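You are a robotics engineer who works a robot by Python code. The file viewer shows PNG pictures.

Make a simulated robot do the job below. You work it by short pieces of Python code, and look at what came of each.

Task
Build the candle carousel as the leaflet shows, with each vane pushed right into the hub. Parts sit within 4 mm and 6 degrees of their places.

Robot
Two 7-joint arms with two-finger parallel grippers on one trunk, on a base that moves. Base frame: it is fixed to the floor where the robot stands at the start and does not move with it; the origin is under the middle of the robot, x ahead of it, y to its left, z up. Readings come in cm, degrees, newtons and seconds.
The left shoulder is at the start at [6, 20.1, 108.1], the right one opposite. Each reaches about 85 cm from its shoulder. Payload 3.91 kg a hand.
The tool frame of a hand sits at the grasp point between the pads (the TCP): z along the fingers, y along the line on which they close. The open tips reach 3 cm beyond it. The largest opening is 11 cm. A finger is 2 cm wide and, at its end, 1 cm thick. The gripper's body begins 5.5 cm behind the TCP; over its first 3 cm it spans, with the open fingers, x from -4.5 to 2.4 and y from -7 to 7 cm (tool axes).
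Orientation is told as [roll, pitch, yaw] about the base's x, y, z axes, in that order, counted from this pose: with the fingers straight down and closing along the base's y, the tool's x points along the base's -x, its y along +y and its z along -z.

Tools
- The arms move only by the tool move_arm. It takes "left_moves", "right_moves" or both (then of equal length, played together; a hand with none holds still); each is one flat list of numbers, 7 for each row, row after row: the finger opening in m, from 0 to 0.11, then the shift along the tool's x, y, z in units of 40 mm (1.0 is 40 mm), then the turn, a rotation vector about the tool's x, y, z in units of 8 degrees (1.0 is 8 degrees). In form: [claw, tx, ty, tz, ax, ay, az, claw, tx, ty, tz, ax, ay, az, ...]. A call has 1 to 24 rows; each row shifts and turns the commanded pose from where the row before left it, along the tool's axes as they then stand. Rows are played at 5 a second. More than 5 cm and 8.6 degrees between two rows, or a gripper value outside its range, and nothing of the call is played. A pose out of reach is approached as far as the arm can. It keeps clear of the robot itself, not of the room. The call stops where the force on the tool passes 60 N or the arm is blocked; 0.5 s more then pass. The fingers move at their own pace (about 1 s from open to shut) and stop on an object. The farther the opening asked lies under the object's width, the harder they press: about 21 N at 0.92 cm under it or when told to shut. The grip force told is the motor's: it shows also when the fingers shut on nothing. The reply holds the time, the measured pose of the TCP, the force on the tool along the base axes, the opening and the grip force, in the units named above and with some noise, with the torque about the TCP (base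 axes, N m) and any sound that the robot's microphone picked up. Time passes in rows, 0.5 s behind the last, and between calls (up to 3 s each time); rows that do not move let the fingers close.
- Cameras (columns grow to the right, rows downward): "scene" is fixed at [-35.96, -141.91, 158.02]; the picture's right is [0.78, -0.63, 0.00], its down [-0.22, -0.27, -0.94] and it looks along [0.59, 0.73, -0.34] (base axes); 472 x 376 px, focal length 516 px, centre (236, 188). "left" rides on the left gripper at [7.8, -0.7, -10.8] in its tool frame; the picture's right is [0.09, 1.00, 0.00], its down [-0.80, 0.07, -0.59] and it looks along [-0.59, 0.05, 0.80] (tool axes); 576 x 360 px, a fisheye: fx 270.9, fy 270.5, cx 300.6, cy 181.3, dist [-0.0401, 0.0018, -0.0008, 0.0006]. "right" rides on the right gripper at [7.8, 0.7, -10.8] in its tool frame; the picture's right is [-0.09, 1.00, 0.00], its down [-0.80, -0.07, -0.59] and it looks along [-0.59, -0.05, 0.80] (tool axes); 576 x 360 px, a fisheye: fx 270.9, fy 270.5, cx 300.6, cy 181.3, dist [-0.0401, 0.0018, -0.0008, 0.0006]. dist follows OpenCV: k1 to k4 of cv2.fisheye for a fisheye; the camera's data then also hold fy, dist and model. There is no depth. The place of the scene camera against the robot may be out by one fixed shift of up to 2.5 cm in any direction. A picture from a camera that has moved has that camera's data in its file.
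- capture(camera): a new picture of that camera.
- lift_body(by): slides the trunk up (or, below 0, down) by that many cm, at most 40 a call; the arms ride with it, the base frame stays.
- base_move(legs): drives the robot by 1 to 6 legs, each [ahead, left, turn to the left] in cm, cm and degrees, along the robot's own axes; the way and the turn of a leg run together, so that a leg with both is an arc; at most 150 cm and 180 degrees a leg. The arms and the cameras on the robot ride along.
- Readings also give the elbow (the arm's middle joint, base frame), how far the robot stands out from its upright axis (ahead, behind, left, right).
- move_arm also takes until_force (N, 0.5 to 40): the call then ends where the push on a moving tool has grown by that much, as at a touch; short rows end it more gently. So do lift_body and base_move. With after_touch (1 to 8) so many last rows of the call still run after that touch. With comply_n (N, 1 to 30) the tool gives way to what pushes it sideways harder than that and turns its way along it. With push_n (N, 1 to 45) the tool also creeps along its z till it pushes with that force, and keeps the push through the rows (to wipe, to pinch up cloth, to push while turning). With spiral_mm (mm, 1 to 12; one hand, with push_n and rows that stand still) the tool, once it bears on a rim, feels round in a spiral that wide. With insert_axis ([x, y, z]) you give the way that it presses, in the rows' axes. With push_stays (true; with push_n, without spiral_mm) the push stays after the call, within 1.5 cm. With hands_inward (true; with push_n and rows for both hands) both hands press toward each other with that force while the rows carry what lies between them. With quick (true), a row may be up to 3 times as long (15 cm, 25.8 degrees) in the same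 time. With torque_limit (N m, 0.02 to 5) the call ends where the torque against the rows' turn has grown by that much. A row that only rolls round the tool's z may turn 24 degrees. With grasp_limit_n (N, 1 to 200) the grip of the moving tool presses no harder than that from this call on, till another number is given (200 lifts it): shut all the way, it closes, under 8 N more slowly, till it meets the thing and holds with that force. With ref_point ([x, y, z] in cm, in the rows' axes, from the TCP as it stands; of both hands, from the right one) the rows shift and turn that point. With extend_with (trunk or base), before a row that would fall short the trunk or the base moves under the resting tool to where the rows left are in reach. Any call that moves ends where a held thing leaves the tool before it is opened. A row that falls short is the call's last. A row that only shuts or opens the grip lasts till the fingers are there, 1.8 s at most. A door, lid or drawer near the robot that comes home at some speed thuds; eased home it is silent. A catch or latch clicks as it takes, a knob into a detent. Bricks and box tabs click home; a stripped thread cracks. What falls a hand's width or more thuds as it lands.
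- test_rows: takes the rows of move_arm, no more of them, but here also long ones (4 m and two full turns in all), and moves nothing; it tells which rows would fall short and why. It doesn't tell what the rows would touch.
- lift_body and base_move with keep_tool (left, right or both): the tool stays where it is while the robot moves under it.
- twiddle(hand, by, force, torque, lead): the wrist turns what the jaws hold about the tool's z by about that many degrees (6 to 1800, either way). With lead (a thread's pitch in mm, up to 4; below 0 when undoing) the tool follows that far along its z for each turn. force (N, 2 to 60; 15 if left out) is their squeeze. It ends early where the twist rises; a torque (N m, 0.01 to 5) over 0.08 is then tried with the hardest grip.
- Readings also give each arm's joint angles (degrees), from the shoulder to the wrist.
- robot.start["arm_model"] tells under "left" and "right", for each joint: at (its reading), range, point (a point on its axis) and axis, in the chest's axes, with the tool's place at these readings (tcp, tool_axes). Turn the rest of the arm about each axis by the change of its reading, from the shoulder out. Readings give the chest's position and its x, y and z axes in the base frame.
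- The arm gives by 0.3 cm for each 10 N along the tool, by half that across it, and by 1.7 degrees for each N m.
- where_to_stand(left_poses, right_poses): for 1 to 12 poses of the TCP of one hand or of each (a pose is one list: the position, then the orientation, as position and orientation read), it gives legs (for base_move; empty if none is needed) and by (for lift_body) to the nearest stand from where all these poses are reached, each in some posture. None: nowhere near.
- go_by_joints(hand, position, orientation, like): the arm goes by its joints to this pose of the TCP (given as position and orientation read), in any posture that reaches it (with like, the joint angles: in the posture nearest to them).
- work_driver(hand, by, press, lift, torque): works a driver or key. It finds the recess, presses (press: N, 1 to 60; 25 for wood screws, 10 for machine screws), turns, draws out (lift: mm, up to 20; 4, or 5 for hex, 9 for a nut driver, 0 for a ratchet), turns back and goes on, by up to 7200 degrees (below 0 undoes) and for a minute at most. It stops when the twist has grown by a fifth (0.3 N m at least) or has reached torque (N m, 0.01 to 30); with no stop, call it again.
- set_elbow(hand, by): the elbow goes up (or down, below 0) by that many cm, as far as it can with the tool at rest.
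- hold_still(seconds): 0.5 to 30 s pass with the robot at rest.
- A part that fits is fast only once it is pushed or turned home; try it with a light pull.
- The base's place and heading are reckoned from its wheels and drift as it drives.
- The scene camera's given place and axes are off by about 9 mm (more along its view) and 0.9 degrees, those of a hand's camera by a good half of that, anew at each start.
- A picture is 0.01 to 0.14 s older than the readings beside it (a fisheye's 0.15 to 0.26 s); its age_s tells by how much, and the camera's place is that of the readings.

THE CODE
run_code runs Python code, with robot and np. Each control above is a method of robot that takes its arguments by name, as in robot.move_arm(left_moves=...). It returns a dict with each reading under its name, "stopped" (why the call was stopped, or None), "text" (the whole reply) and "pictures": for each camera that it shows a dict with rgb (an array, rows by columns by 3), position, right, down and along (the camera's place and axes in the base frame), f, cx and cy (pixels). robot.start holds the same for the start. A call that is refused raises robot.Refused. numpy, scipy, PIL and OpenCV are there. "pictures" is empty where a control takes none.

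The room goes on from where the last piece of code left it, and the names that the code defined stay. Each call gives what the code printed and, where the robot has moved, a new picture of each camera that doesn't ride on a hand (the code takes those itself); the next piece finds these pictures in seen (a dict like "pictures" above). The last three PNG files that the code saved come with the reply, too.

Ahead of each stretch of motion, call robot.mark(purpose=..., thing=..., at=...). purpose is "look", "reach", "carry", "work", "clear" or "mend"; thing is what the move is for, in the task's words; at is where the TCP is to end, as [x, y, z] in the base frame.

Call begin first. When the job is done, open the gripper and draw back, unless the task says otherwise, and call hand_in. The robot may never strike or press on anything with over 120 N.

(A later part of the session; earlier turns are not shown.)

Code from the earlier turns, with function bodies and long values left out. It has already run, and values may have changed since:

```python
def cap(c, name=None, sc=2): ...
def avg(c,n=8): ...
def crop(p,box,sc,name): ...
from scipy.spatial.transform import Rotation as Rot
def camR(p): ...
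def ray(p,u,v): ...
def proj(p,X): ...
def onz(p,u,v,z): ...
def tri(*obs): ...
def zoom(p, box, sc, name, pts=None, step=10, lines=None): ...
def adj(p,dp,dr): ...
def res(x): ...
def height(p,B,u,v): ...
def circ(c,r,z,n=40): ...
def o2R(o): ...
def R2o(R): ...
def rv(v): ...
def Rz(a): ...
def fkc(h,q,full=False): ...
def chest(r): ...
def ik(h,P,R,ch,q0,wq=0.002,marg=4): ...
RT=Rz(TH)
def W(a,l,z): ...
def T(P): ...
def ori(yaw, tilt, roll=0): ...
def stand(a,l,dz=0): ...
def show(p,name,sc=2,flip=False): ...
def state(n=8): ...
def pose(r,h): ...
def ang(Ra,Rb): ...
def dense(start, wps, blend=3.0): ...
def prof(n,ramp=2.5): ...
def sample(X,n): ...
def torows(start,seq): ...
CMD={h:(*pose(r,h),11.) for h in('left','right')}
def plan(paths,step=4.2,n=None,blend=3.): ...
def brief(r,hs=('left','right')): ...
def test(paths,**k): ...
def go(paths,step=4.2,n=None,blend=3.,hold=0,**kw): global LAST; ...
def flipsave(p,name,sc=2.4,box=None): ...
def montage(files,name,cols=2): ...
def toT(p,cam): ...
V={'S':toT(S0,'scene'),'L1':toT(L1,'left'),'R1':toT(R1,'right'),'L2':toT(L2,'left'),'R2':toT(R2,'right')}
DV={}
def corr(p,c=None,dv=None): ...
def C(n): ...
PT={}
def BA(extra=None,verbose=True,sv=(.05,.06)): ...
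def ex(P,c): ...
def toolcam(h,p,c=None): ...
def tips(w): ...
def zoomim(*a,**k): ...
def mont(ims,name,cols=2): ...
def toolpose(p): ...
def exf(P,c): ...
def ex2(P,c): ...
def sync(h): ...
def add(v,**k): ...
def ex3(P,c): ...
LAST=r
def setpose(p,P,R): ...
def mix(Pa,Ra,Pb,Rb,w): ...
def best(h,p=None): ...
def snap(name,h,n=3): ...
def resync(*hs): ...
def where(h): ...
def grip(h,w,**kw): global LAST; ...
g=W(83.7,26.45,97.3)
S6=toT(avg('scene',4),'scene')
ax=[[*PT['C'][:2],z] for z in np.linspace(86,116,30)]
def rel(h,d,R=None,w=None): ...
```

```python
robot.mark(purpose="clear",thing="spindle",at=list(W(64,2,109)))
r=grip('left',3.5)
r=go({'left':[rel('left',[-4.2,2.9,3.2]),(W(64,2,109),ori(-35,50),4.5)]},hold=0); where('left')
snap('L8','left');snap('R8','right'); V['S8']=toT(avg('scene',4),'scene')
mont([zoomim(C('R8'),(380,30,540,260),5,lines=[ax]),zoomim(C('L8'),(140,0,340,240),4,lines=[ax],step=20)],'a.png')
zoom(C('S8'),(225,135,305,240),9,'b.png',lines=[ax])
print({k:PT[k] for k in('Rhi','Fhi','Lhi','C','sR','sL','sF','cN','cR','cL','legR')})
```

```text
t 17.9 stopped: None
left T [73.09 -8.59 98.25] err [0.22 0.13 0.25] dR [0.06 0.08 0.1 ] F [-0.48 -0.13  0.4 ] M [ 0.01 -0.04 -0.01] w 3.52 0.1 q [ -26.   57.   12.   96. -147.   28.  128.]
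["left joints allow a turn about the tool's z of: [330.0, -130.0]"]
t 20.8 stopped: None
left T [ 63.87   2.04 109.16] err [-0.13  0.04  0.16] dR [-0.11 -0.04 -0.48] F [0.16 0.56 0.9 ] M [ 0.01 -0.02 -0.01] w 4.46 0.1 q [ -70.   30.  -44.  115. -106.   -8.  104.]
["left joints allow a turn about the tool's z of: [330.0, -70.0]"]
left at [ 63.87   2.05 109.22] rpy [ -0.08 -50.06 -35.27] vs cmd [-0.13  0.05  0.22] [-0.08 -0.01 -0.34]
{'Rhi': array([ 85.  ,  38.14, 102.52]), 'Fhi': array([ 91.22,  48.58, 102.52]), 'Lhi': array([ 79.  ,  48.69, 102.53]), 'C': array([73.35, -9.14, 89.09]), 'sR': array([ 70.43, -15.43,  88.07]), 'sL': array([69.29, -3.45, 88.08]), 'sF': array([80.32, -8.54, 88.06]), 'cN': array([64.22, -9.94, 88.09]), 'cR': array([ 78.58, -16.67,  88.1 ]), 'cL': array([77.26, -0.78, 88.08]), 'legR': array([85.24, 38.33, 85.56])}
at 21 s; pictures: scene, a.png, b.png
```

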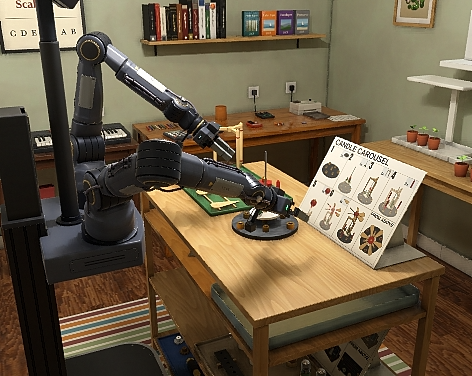

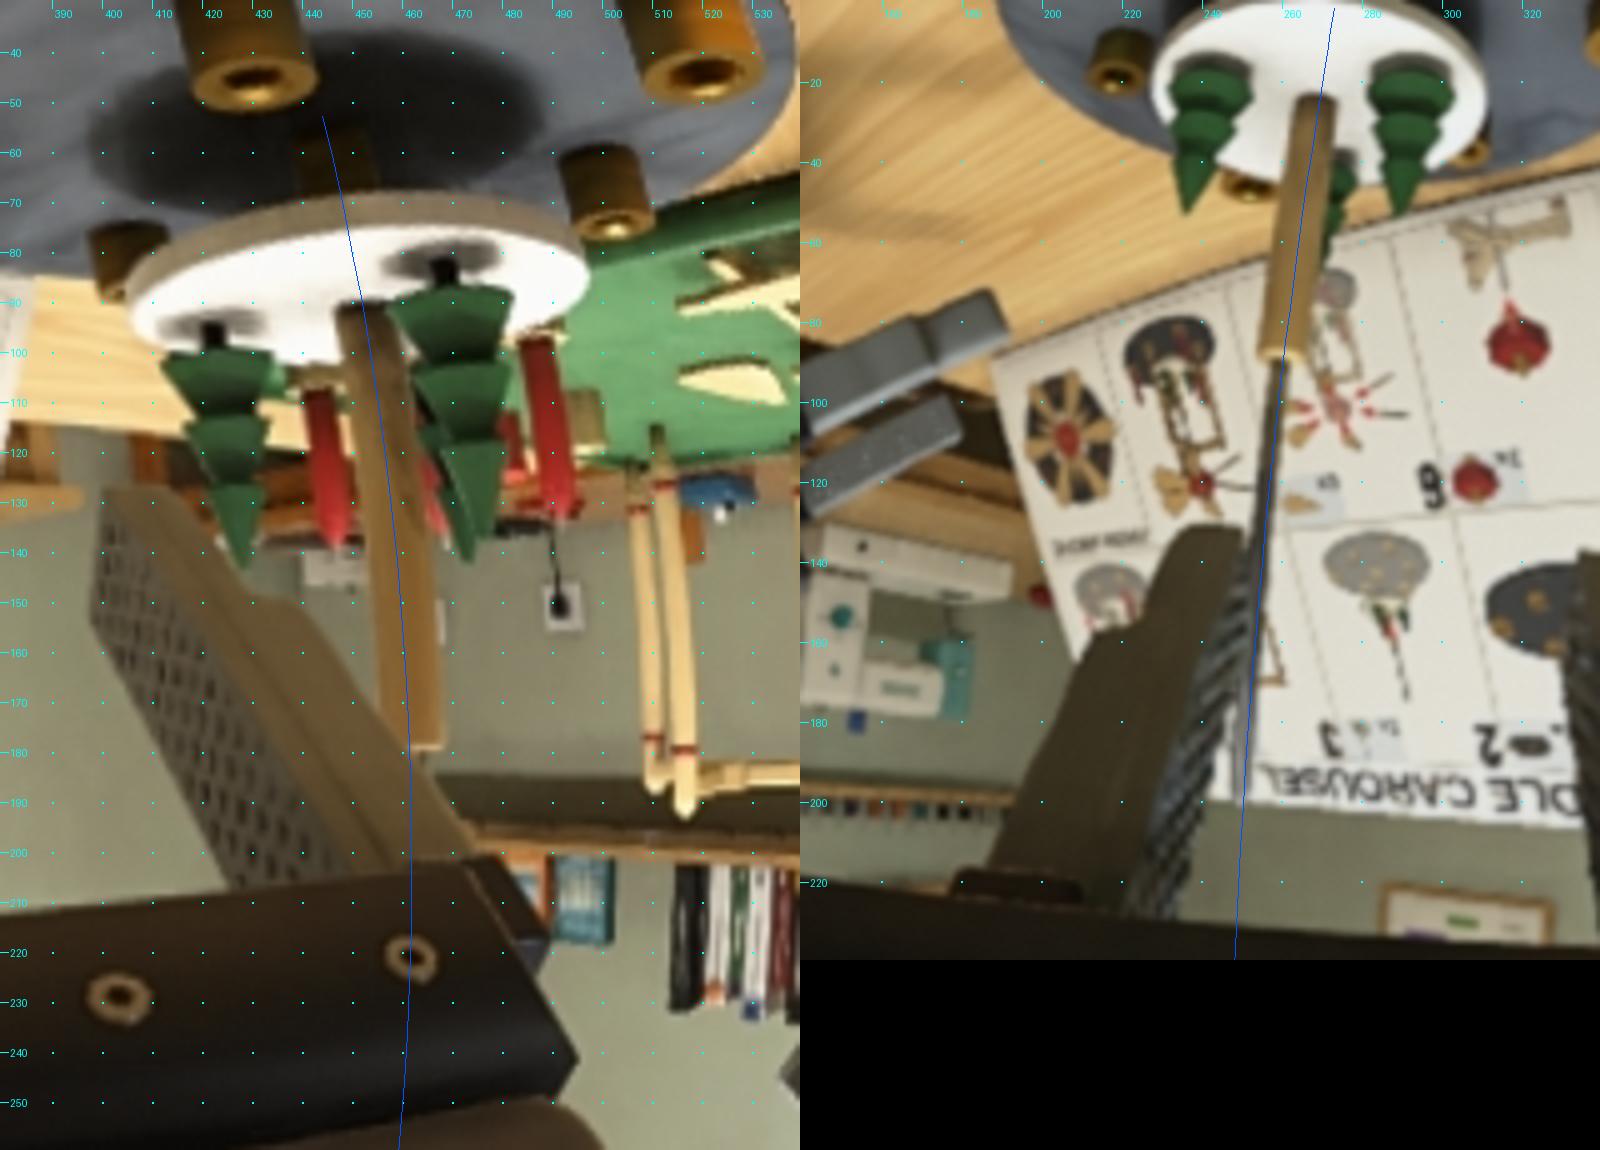

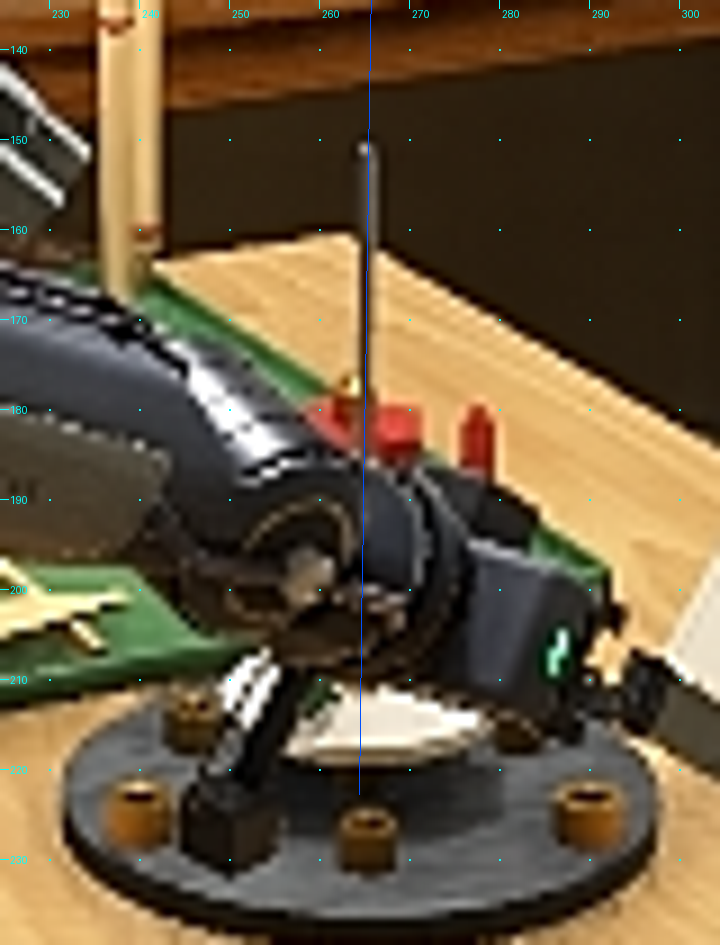

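```python
FC=(PT['Rhi']+PT['Fhi']+PT['Lhi'])/3
angs=lambda c,ks:[np.degrees(np.arctan2(*(PT[k]-c)[[1,0]])) for k in ks]
print(FC,angs(FC,['Rhi','Fhi','Lhi']),angs(PT['C'],['sR','sF','sL']),[np.linalg.norm((PT[k]-FC)[:2]) for k in['Rhi','Fhi','Lhi']],[np.linalg.norm((PT[k]-PT['C'])[:2]) for k in['sR','sF','sL','cN','cR','cL']])
def e(a): return np.array([np.cos(np.radians(a)),np.sin(np.radians(a)),0])
def framelines(c,a0,zb,zt,hw=.4,rb=1.2):
    Ls=[circ(c,rb,zb),circ(c,rb,zt)]
    for a in(a0,a0+120,a0+240):
        for z in(zb,zt):
            for s_ in(1,-1): Ls.append([np.r_[c[:2],z]+e(a)*t+e(a+90)*hw*s_ for t in np.linspace(1.2,6.4,8)])
    return Ls
FL=framelines(FC,149.7,103.6,104.8)
mont([zoomim(C('L3'),(405,180,565,265),8,lines=FL),zoomim(C('L2'),(400,145,500,210),10,lines=FL)],'a.png',1)
print(height(C('L2'),PT['Lhi'],479,184),height(C('L3'),PT['Lhi'],539,251.5),height(C('L8'),PT['C'],249.8,196.5),height(C('S8'),PT['C'],265.3,150))
```

```text
[ 85.07  45.13 102.52] [np.float64(-90.5812610993845), np.float64(29.269730390830123), np.float64(149.67973113057587)] [np.float64(-114.91734116920459), np.float64(4.899629459550526), np.float64(125.51846537832455)] [np.float64(6.996693275938244), np.float64(7.044304667047157), np.float64(7.036425669445179)] [np.float64(6.937492484018669), np.float64(6.997408468739509), np.float64(6.988987895546688), np.float64(9.167526074951352), np.float64(9.171431645523025), np.float64(9.22342673160888)]
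105.97603076965193 105.8590827750611 110.36067966902648 110.96407245130757
at 21 s; pictures: a.png
```

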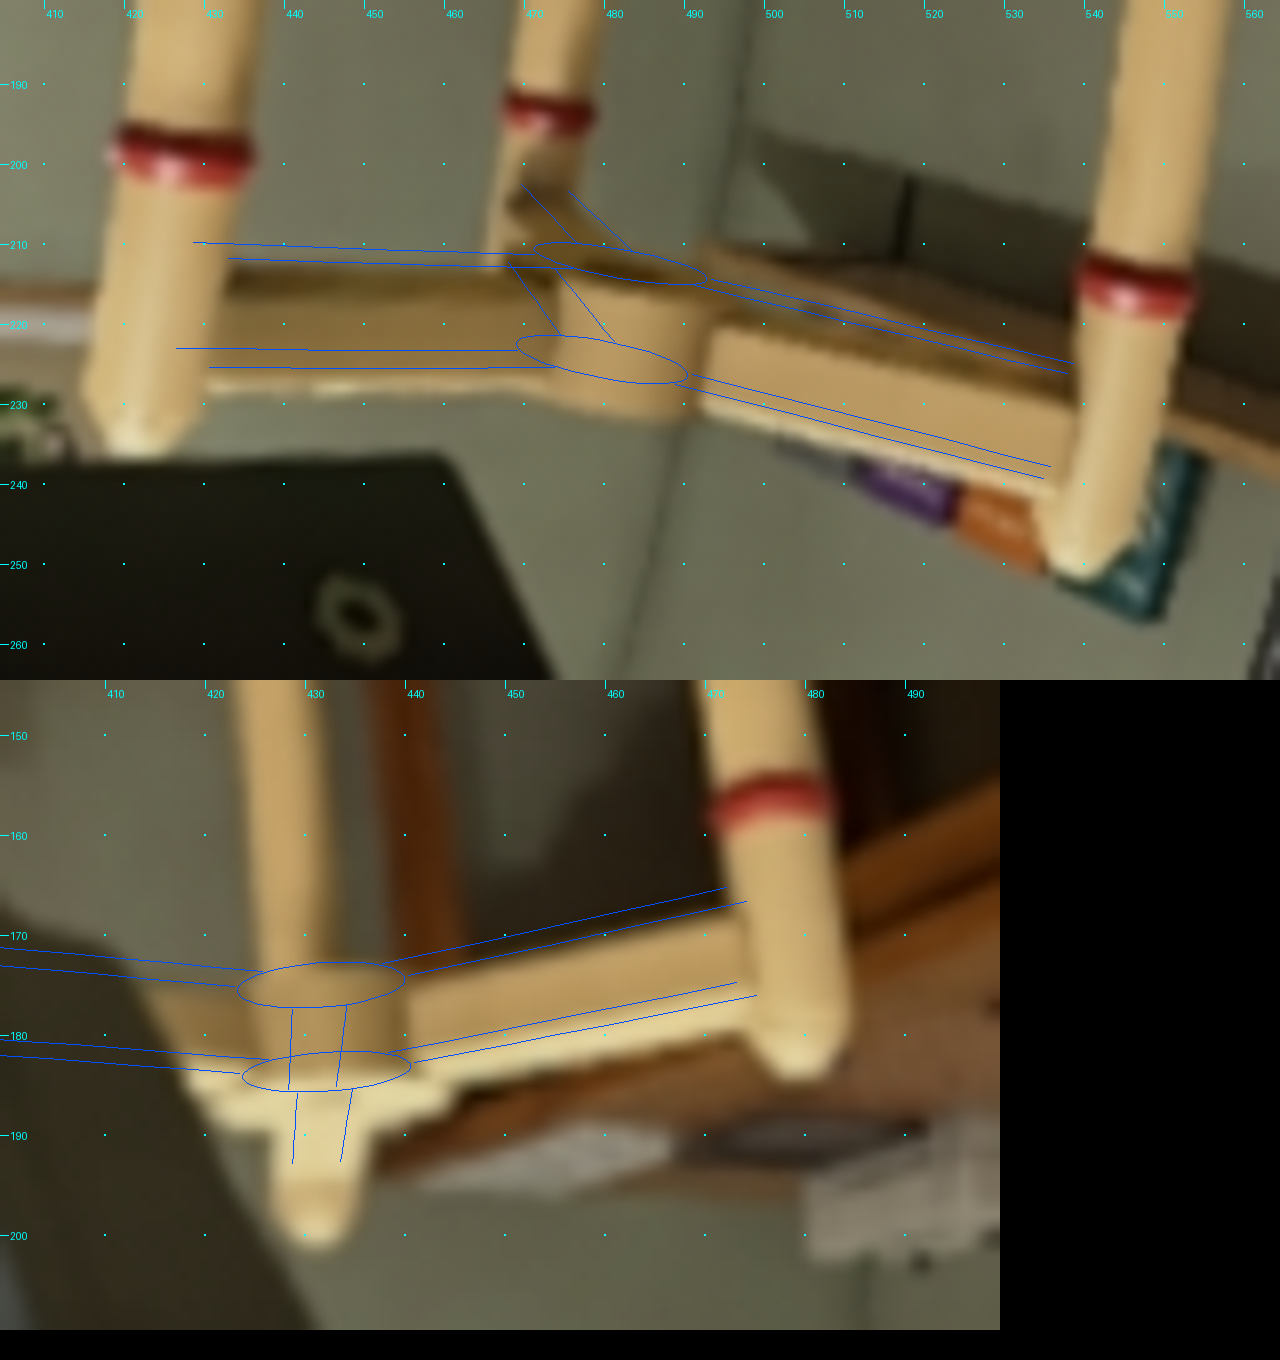

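```python
resync('left')
Rg=ori(-30.4,40); gT=np.r_[FC[:2],105.6]+e(149.6)*4.25; g=RT@gT; pre=g-Rg[:,2]*5
pa={'left':[(W(70,35,113),ori(-31,42),4),(pre,Rg,3.6)]}; test(pa)
robot.mark(purpose="reach",thing="frame",at=list(g))
r=go(pa,blend=8); where('left'); snap('L9','left')
FL=framelines(FC,149.6,103.85,105.05,.6,1.3)
zoom(C('L9'),(130,0,460,240),4.4,'a.png',lines=FL,pts=[PT[k] for k in('Rhi','Fhi','Lhi','Rlo','Flo','Llo')],step=20)
```

```text
15 every row is in reach
t 24.4 stopped: None
left T [ 78.66  49.09 109.34] err [ 0.02  0.18 -0.09] dR [ 0.07 -0.04 -0.04] F [-0.29 -0.49  0.8 ] M [-0.04 -0.   -0.03] w 3.59 0.1 q [  -4.   42.  -58.   65. -118.  -70.   92.]
["left joints allow a turn about the tool's z of: [280.0, -80.0]"]
left at [ 78.55  49.11 109.37] rpy [  0.09 -39.96 -30.49] vs cmd [-0.08  0.2  -0.06] [ 0.08  0.   -0.03]
at 24 s; pictures: scene, a.png
```

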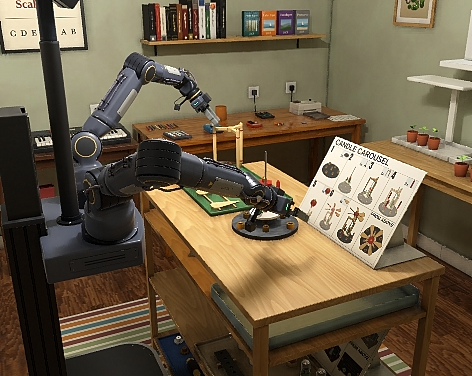

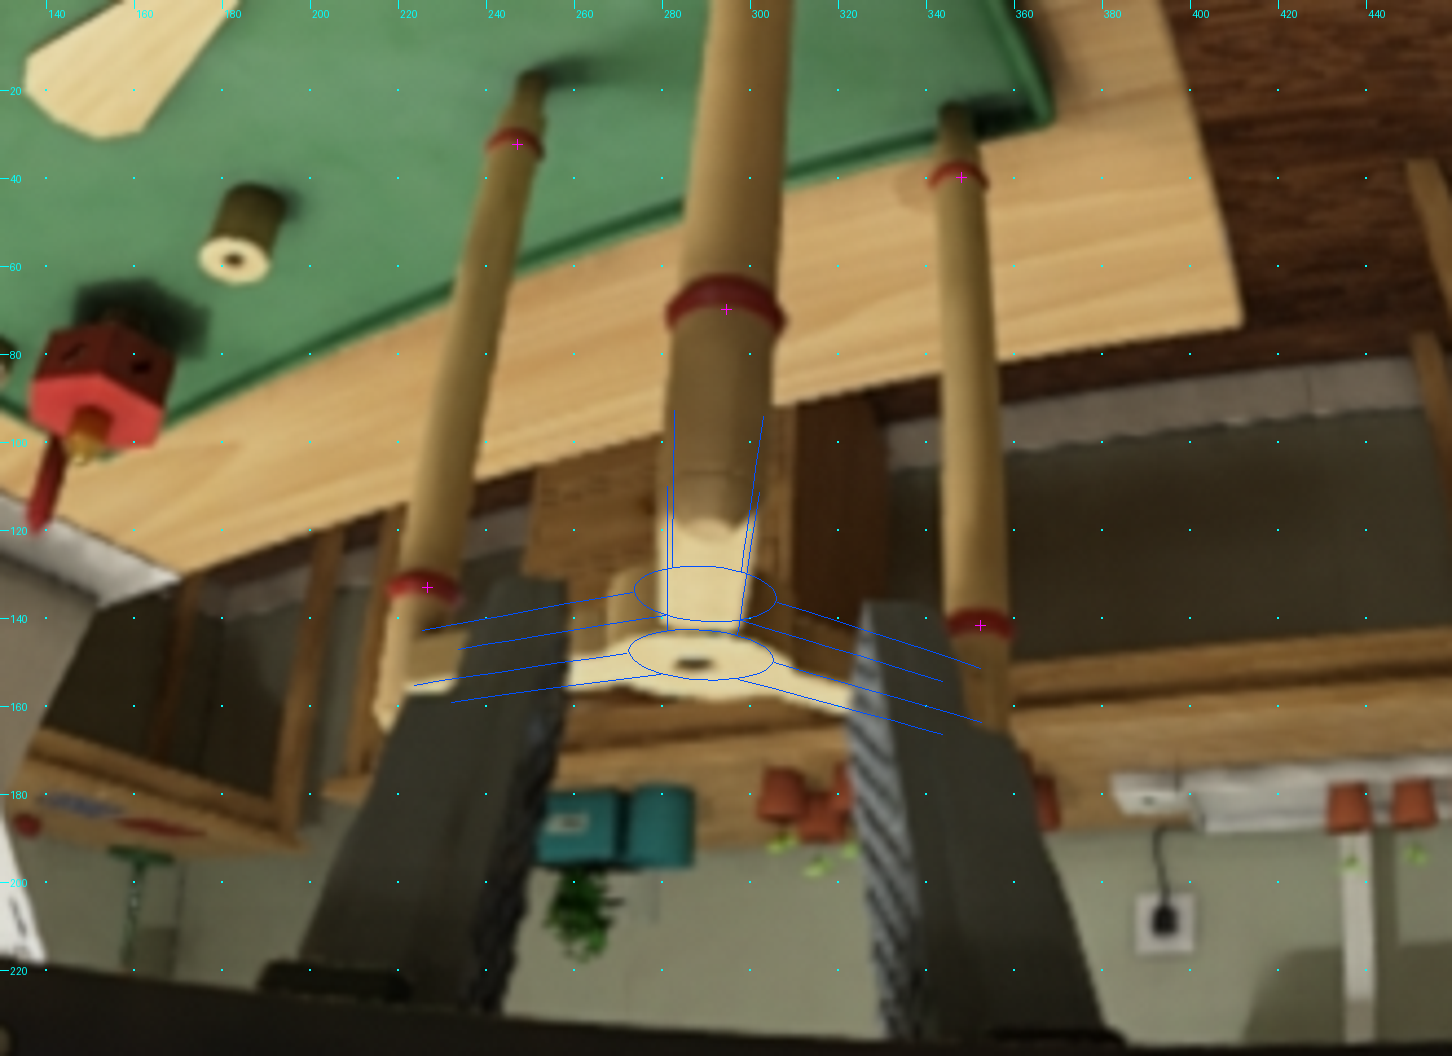

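```python
resync('left')
gT=np.r_[FC[:2],105.6]+e(149.6)*4.7+e(59.6)*-.04; g=RT@gT
r=go({'left':[(g,Rg,3.0)]},step=2.2); Pg0,Rg0=where('left'); snap('L10','left')
r=grip('left',0); Pg,Rgm=where('left')
robot.mark(purpose="carry",thing="frame",at=list(W(70.6,-5.3,106.5)))
snap('L11','left')
mont([zoomim(C(n),(180,0,400,240),3.5,lines=FL,pts=[PT[k] for k in('Rhi','Fhi','Lhi','Rlo','Flo','Llo')],step=20) for n in('L10','L11')],'a.png')
```

```text
t 26.8 stopped: None
left T [ 81.1  47.4 105.6] err [ 0.1  -0.07  0.  ] dR [-0.09 -0.3  -0.04] F [0.02 0.32 0.1 ] M [ 0.01 -0.03  0.02] w 2.99 0.0 q [  -3.   46.  -56.   64. -115.  -66.   91.]
["left joints allow a turn about the tool's z of: [280.0, -80.0]"]
left at [ 81.01  47.4  105.65] rpy [  0.04 -40.25 -30.43] vs cmd [ 0.02 -0.08  0.05] [-0.1  -0.24  0.  ]
t 28.2 stopped: None
left T [ 81.2   47.31 105.66] err [ 0.2  -0.16  0.06] dR [ 0.02 -0.12  0.06] F [-0.17  0.27 -0.1 ] M [ 0.07  0.07 -0.02] w 1.39 21.2 q [  -3.   46.  -56.   64. -115.  -66.   91.]
["left joints allow a turn about the tool's z of: [280.0, -80.0]"]
left at [ 81.04  47.35 105.73] rpy [  0.08 -40.11 -30.38] vs cmd [ 0.05 -0.13  0.13] [-0.   -0.13  0.08]
at 28 s; pictures: scene, a.png
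```

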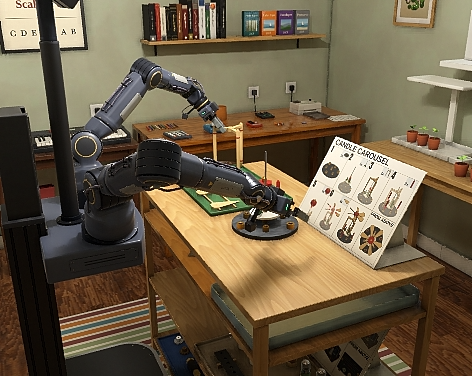

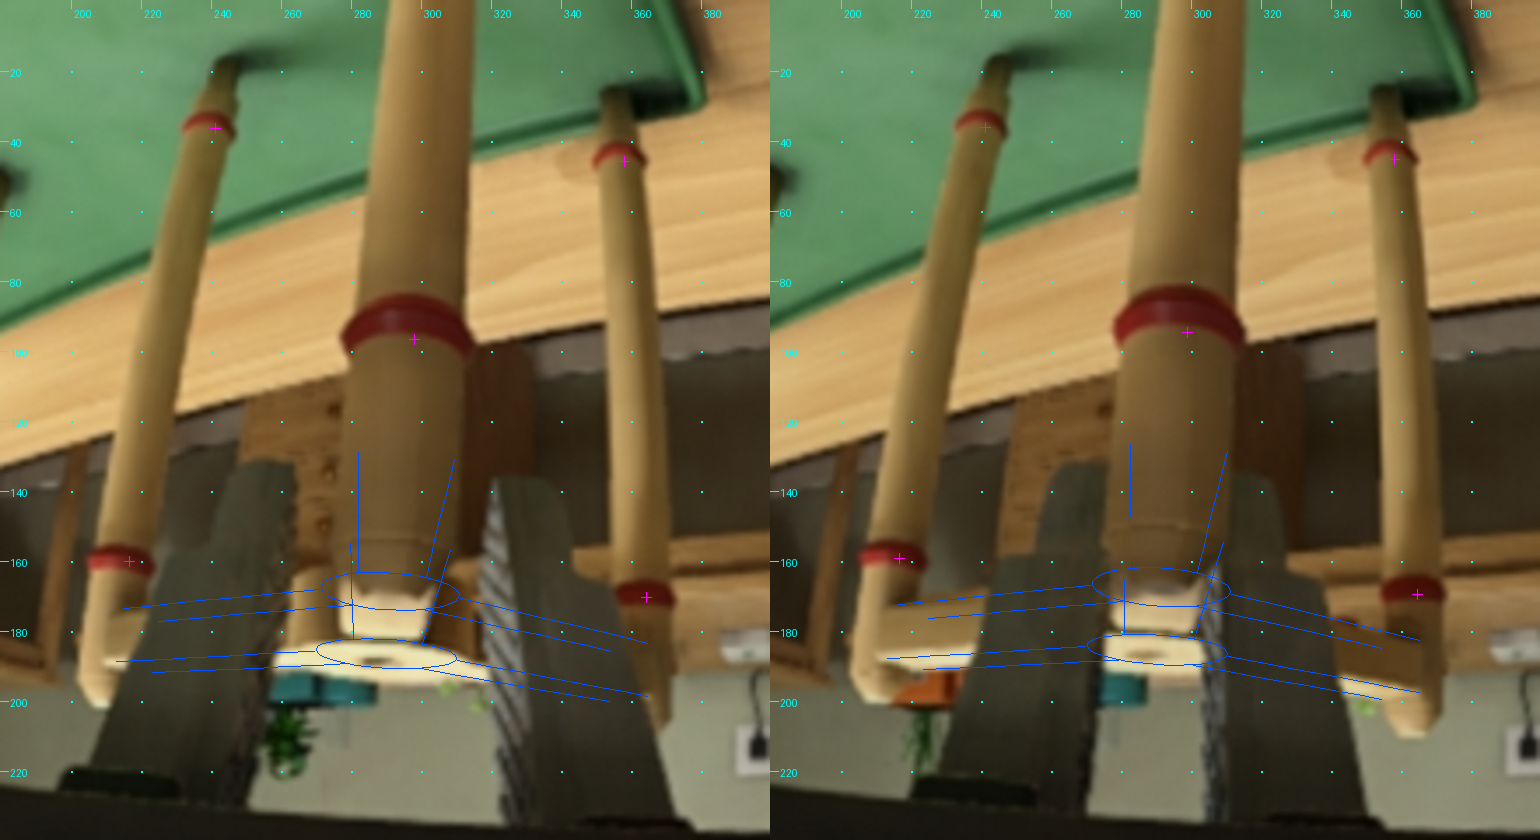

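```python
def held(c,dyaw,dz):
    # tool pose (base frame) that puts the frame's axis at c, turned by dyaw, raised by dz
    P=np.r_[c[:2],0]+Rz(dyaw)@(Pg-np.r_[FC[:2],0])+[0,0,dz]; return RT@P,RT@Rz(dyaw)@Rgm,0
Cc=PT['C'].copy(); resync('left')
pa={'left':[held(FC,0,5),held(FC+[-3,-4,0],-2,12),held(Cc+e(112)*17,-22,12),held(Cc+e(122)*5,-24.3,11.5),held(Cc,-24.3,9.6),held(Cc,-24.3,8.3)]}
test(pa,blend=2.5)
r=go(pa,step=3.9,blend=2.5); where('left')
snap('L12','left');snap('R12','right'); V['S12']=toT(avg('scene',4),'scene')
FM={k:Rz(-FC[0]*0)@(PT[k]-np.r_[FC[:2],0]) for k in('Rhi','Fhi','Lhi','Rlo','Flo','Llo')}
def framepts():
    P,R=best('left'); return {k:P+R@Rgm.T@(PT[k]-Pg) for k in FM}
fp=framepts(); axs=[ax]+[[[*PT[k][:2],z] for z in np.linspace(88,112,20)] for k in('sR','sF','sL')]
zoom(C('L12'),(180,0,400,240),5,'a.png',pts=list(fp.values()),lines=axs)
zoom(C('R12'),(380,20,540,260),5,'b.png',pts=list(fp.values()),lines=axs)
zoom(C('S12'),(225,125,305,240),9,'c.png',pts=list(fp.values()),lines=axs)
```

```text
19 every row is in reach
t 33.2 stopped: None
left T [ 70.87  -5.42 113.88] err [ 0.28  0.04 -0.15] dR [ 0.02 -0.01  0.29] F [ 0.6   0.47 -1.3 ] M [ 0.    0.02 -0.01] w 1.39 20.9 q [ -66.   49.  -55.   80. -126.  -48.  123.]
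["left joints allow a turn about the tool's z of: [310.0, -50.0]"]
left at [ 70.73  -5.43 113.94] rpy [  0.05 -40.06 -54.36] vs cmd [ 0.14  0.03 -0.09] [0.03 0.05 0.29]
at 33 s; pictures: scene, a.png, b.png, c.png
```

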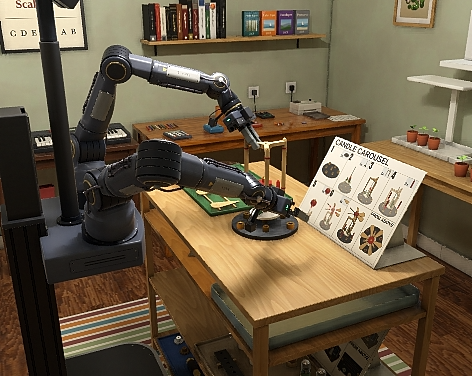

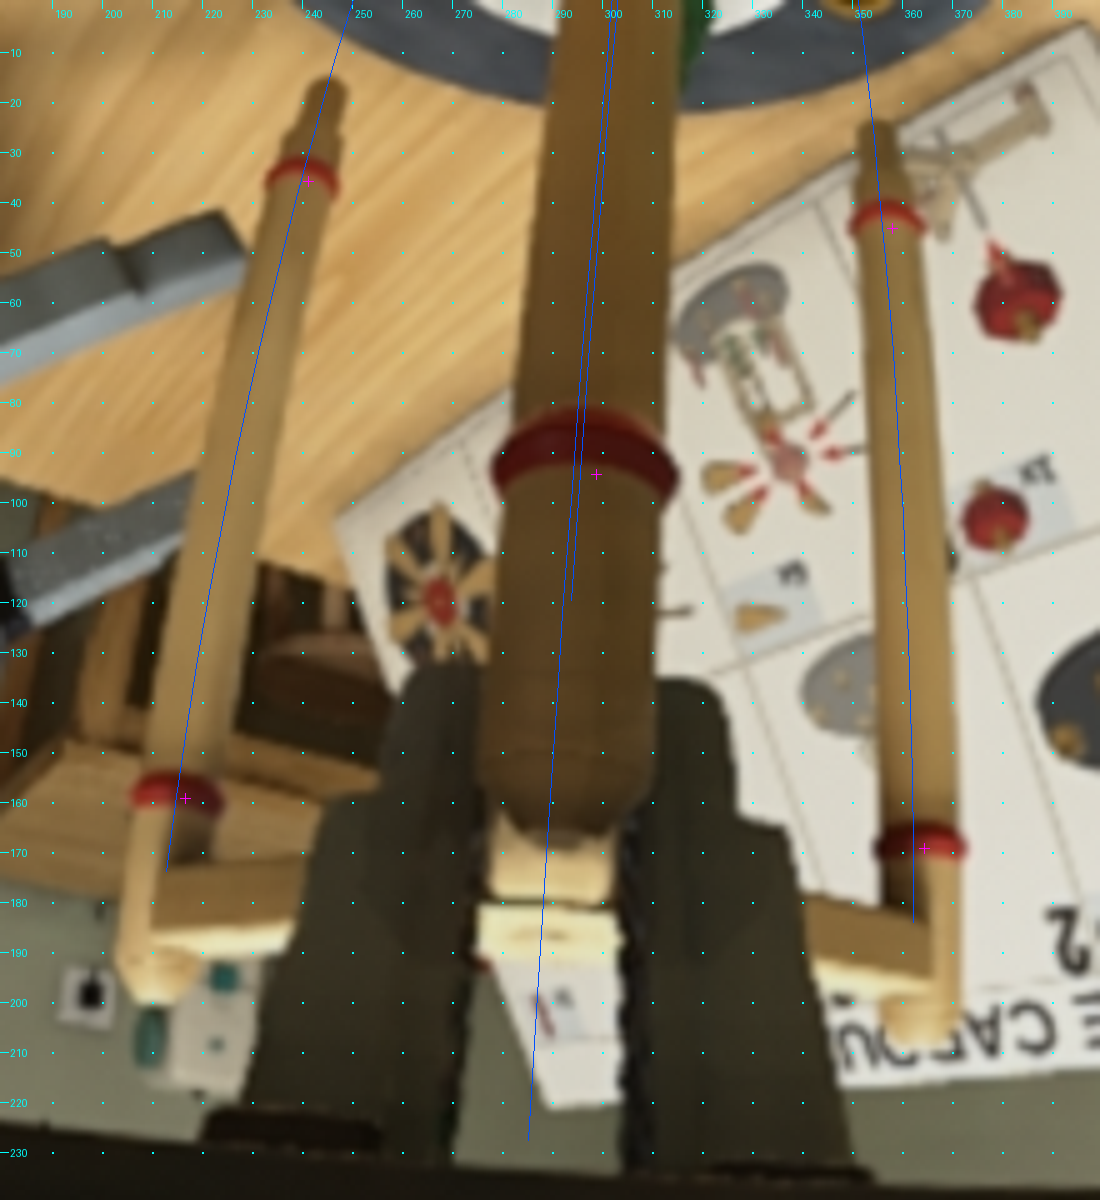

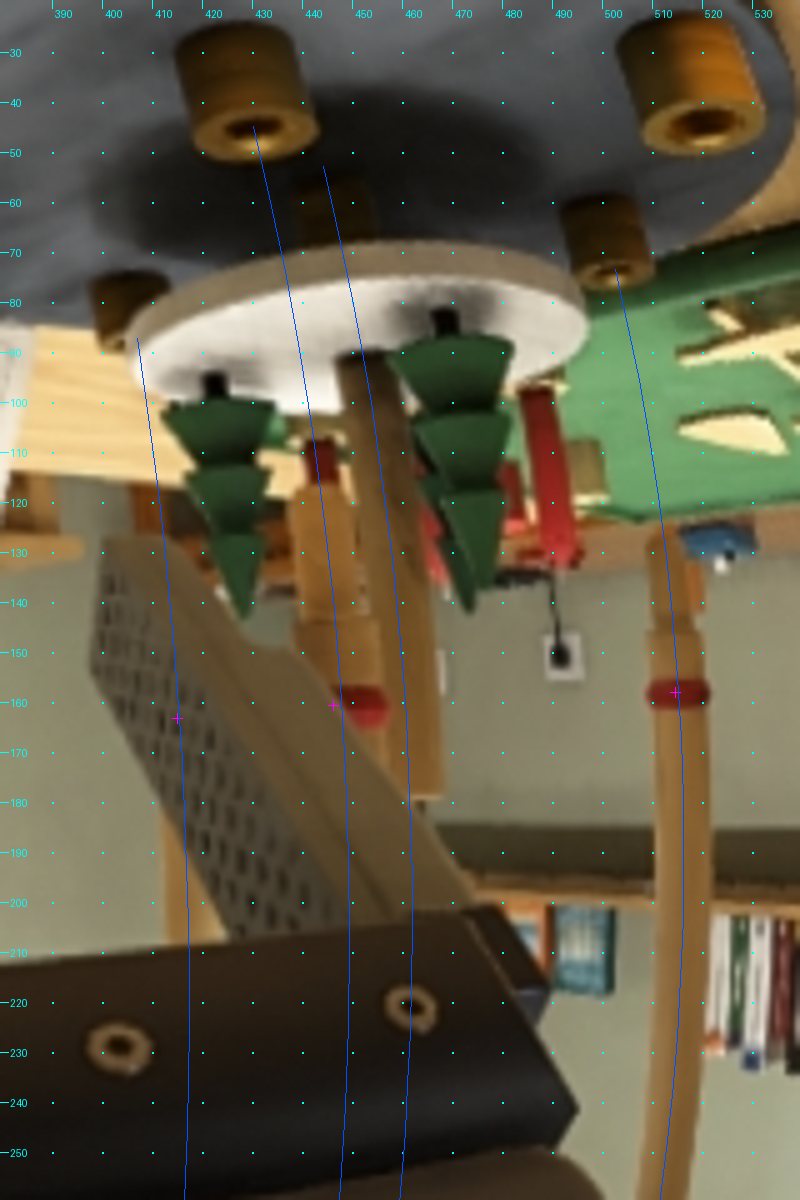

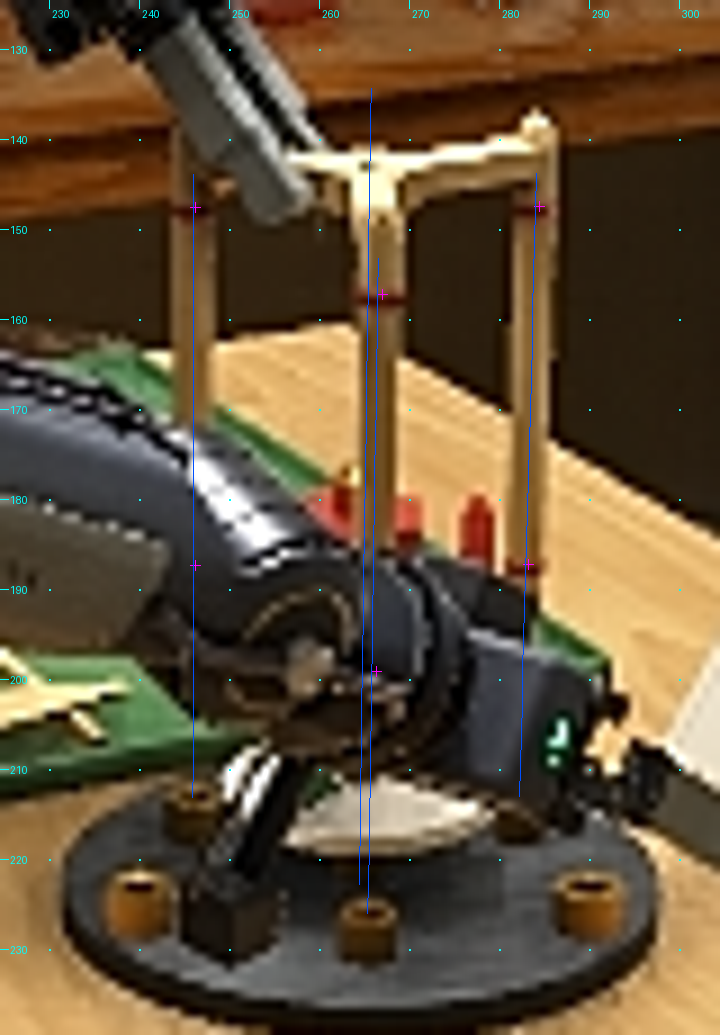

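```python
r=go({'left':[rel('left',[-.04,-.03,-.5]),rel('left',[-.04,-.03,-8.2])]},step=.55,blend=.2,until_force=5); where('left')
snap('L13','left');snap('R13','right'); V['S13']=toT(avg('scene',4),'scene'); fp=framepts()
zoom(C('L13'),(180,0,400,240),4,'a.png',pts=list(fp.values()),lines=axs)
zoom(C('R13'),(380,20,540,260),5,'b.png',pts=list(fp.values()),lines=axs)
zoom(C('S13'),(225,125,305,240),7,'c.png',pts=list(fp.values()))
```

```text
t 37.2 stopped: stopped in row 16 (left hand): the force on the tool changed by as much as was asked; the commanded pose now lies on the row's line, as far along as the tool got
left T [ 70.71  -5.6  106.58] err [ 0.16 -0.11  0.75] dR [-0.06 -0.06  0.19] F [-0.15  0.17  1.2 ] M [ 0.04  0.02 -0.1 ] w 1.39 21.2 q [ -62.   52.  -48.   86. -118.  -39.  112.]
["left joints allow a turn about the tool's z of: [310.0, -60.0]", "stopped in row 16 (left hand): the force on the tool changed by as much as was asked; the commanded pose now lies on the row's line, as far along as the tool got"]
left at [ 70.67  -5.57 106.62] rpy [  0.08 -40.18 -54.46] vs cmd [-0.04  0.03  0.04] [0.   0.03 0.02]
at 37 s; pictures: scene, a.png, b.png, c.png
```

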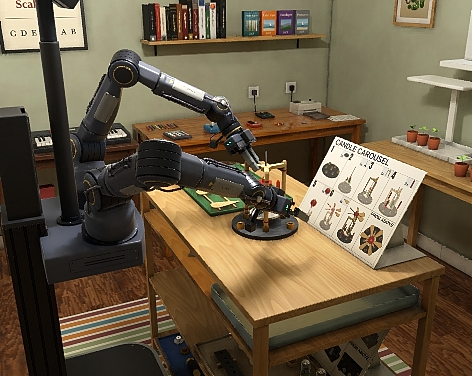

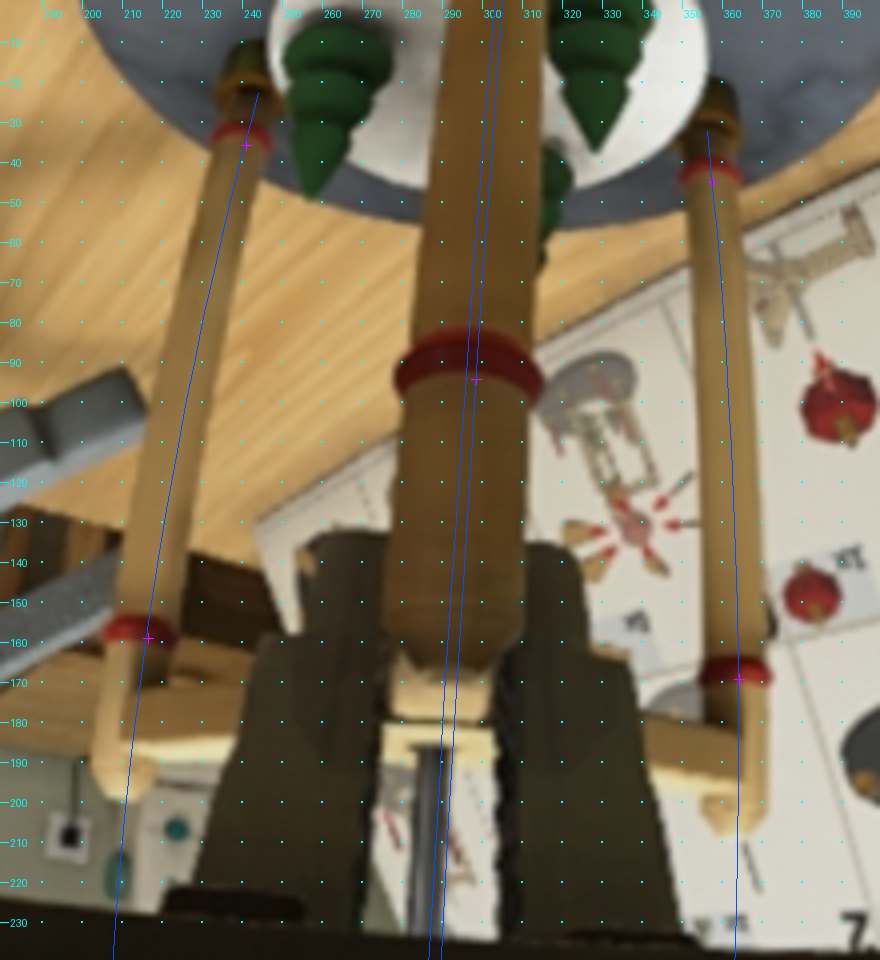

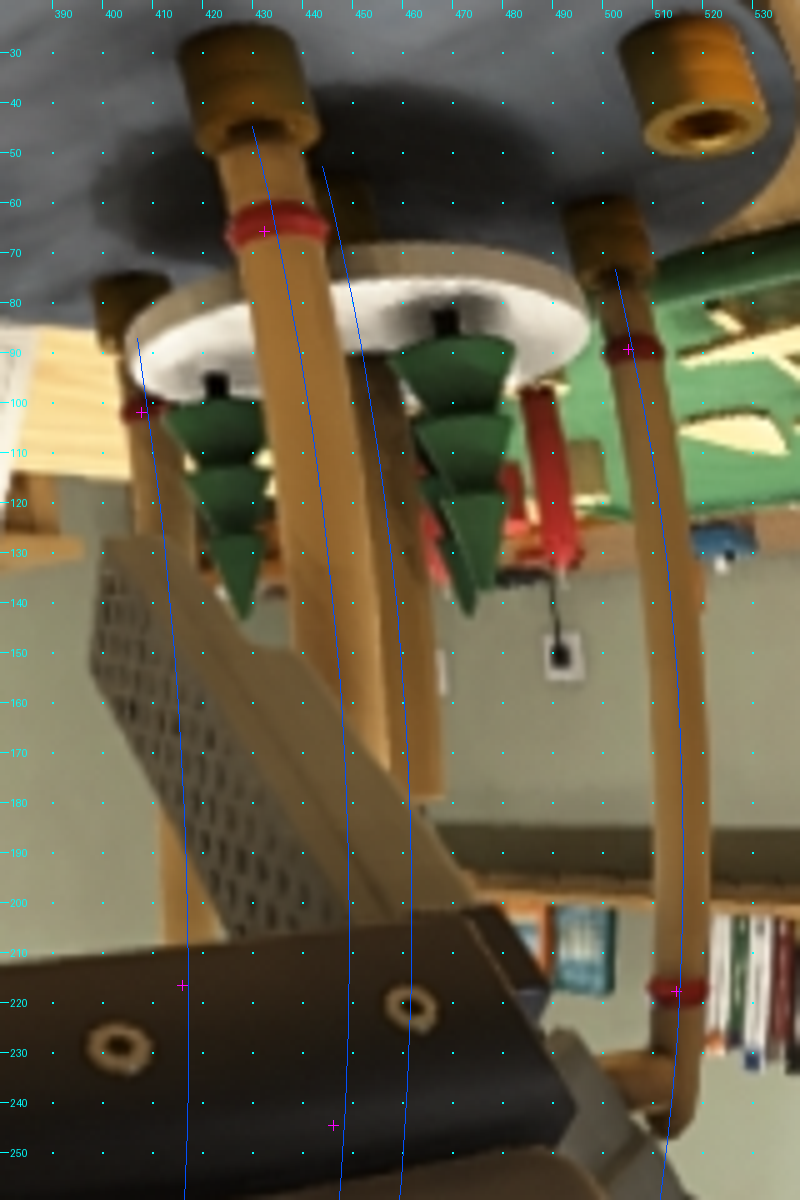

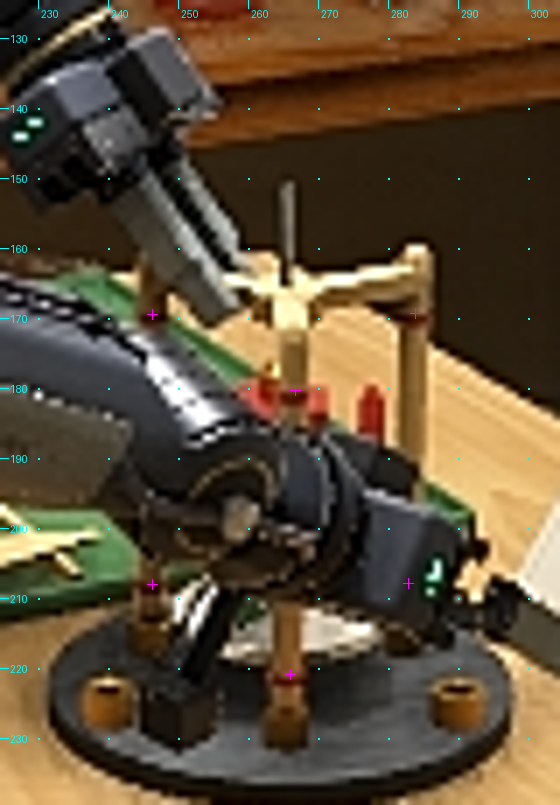

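```python
robot.mark(purpose="work",thing="frame",at=list(W(70.7,-5.6,106.4)))
r=go({'left':[rel('left',[0,0,-.4])]},n=3,hold=2,until_force=14); where('left')
snap('R14','right')
mont([zoomim(C(n),(390,20,530,110),8) for n in('R13','R14')],'a.png',1)
```

```text
t 38.4 stopped: None
left T [ 70.69  -5.52 106.62] err [-0.02  0.08  0.44] dR [-0.16 -0.12  0.  ] F [0.   1.96 3.6 ] M [-0.06 -0.06 -0.07] w 1.39 21.1 q [ -62.   52.  -48.   87. -118.  -39.  112.]
["left joints allow a turn about the tool's z of: [310.0, -60.0]"]
left at [ 70.65  -5.49 106.67] rpy [  0.03 -40.43 -54.47] vs cmd [-0.07  0.11  0.49] [-0.22 -0.09 -0.01]
at 38 s; pictures: scene, a.png
```

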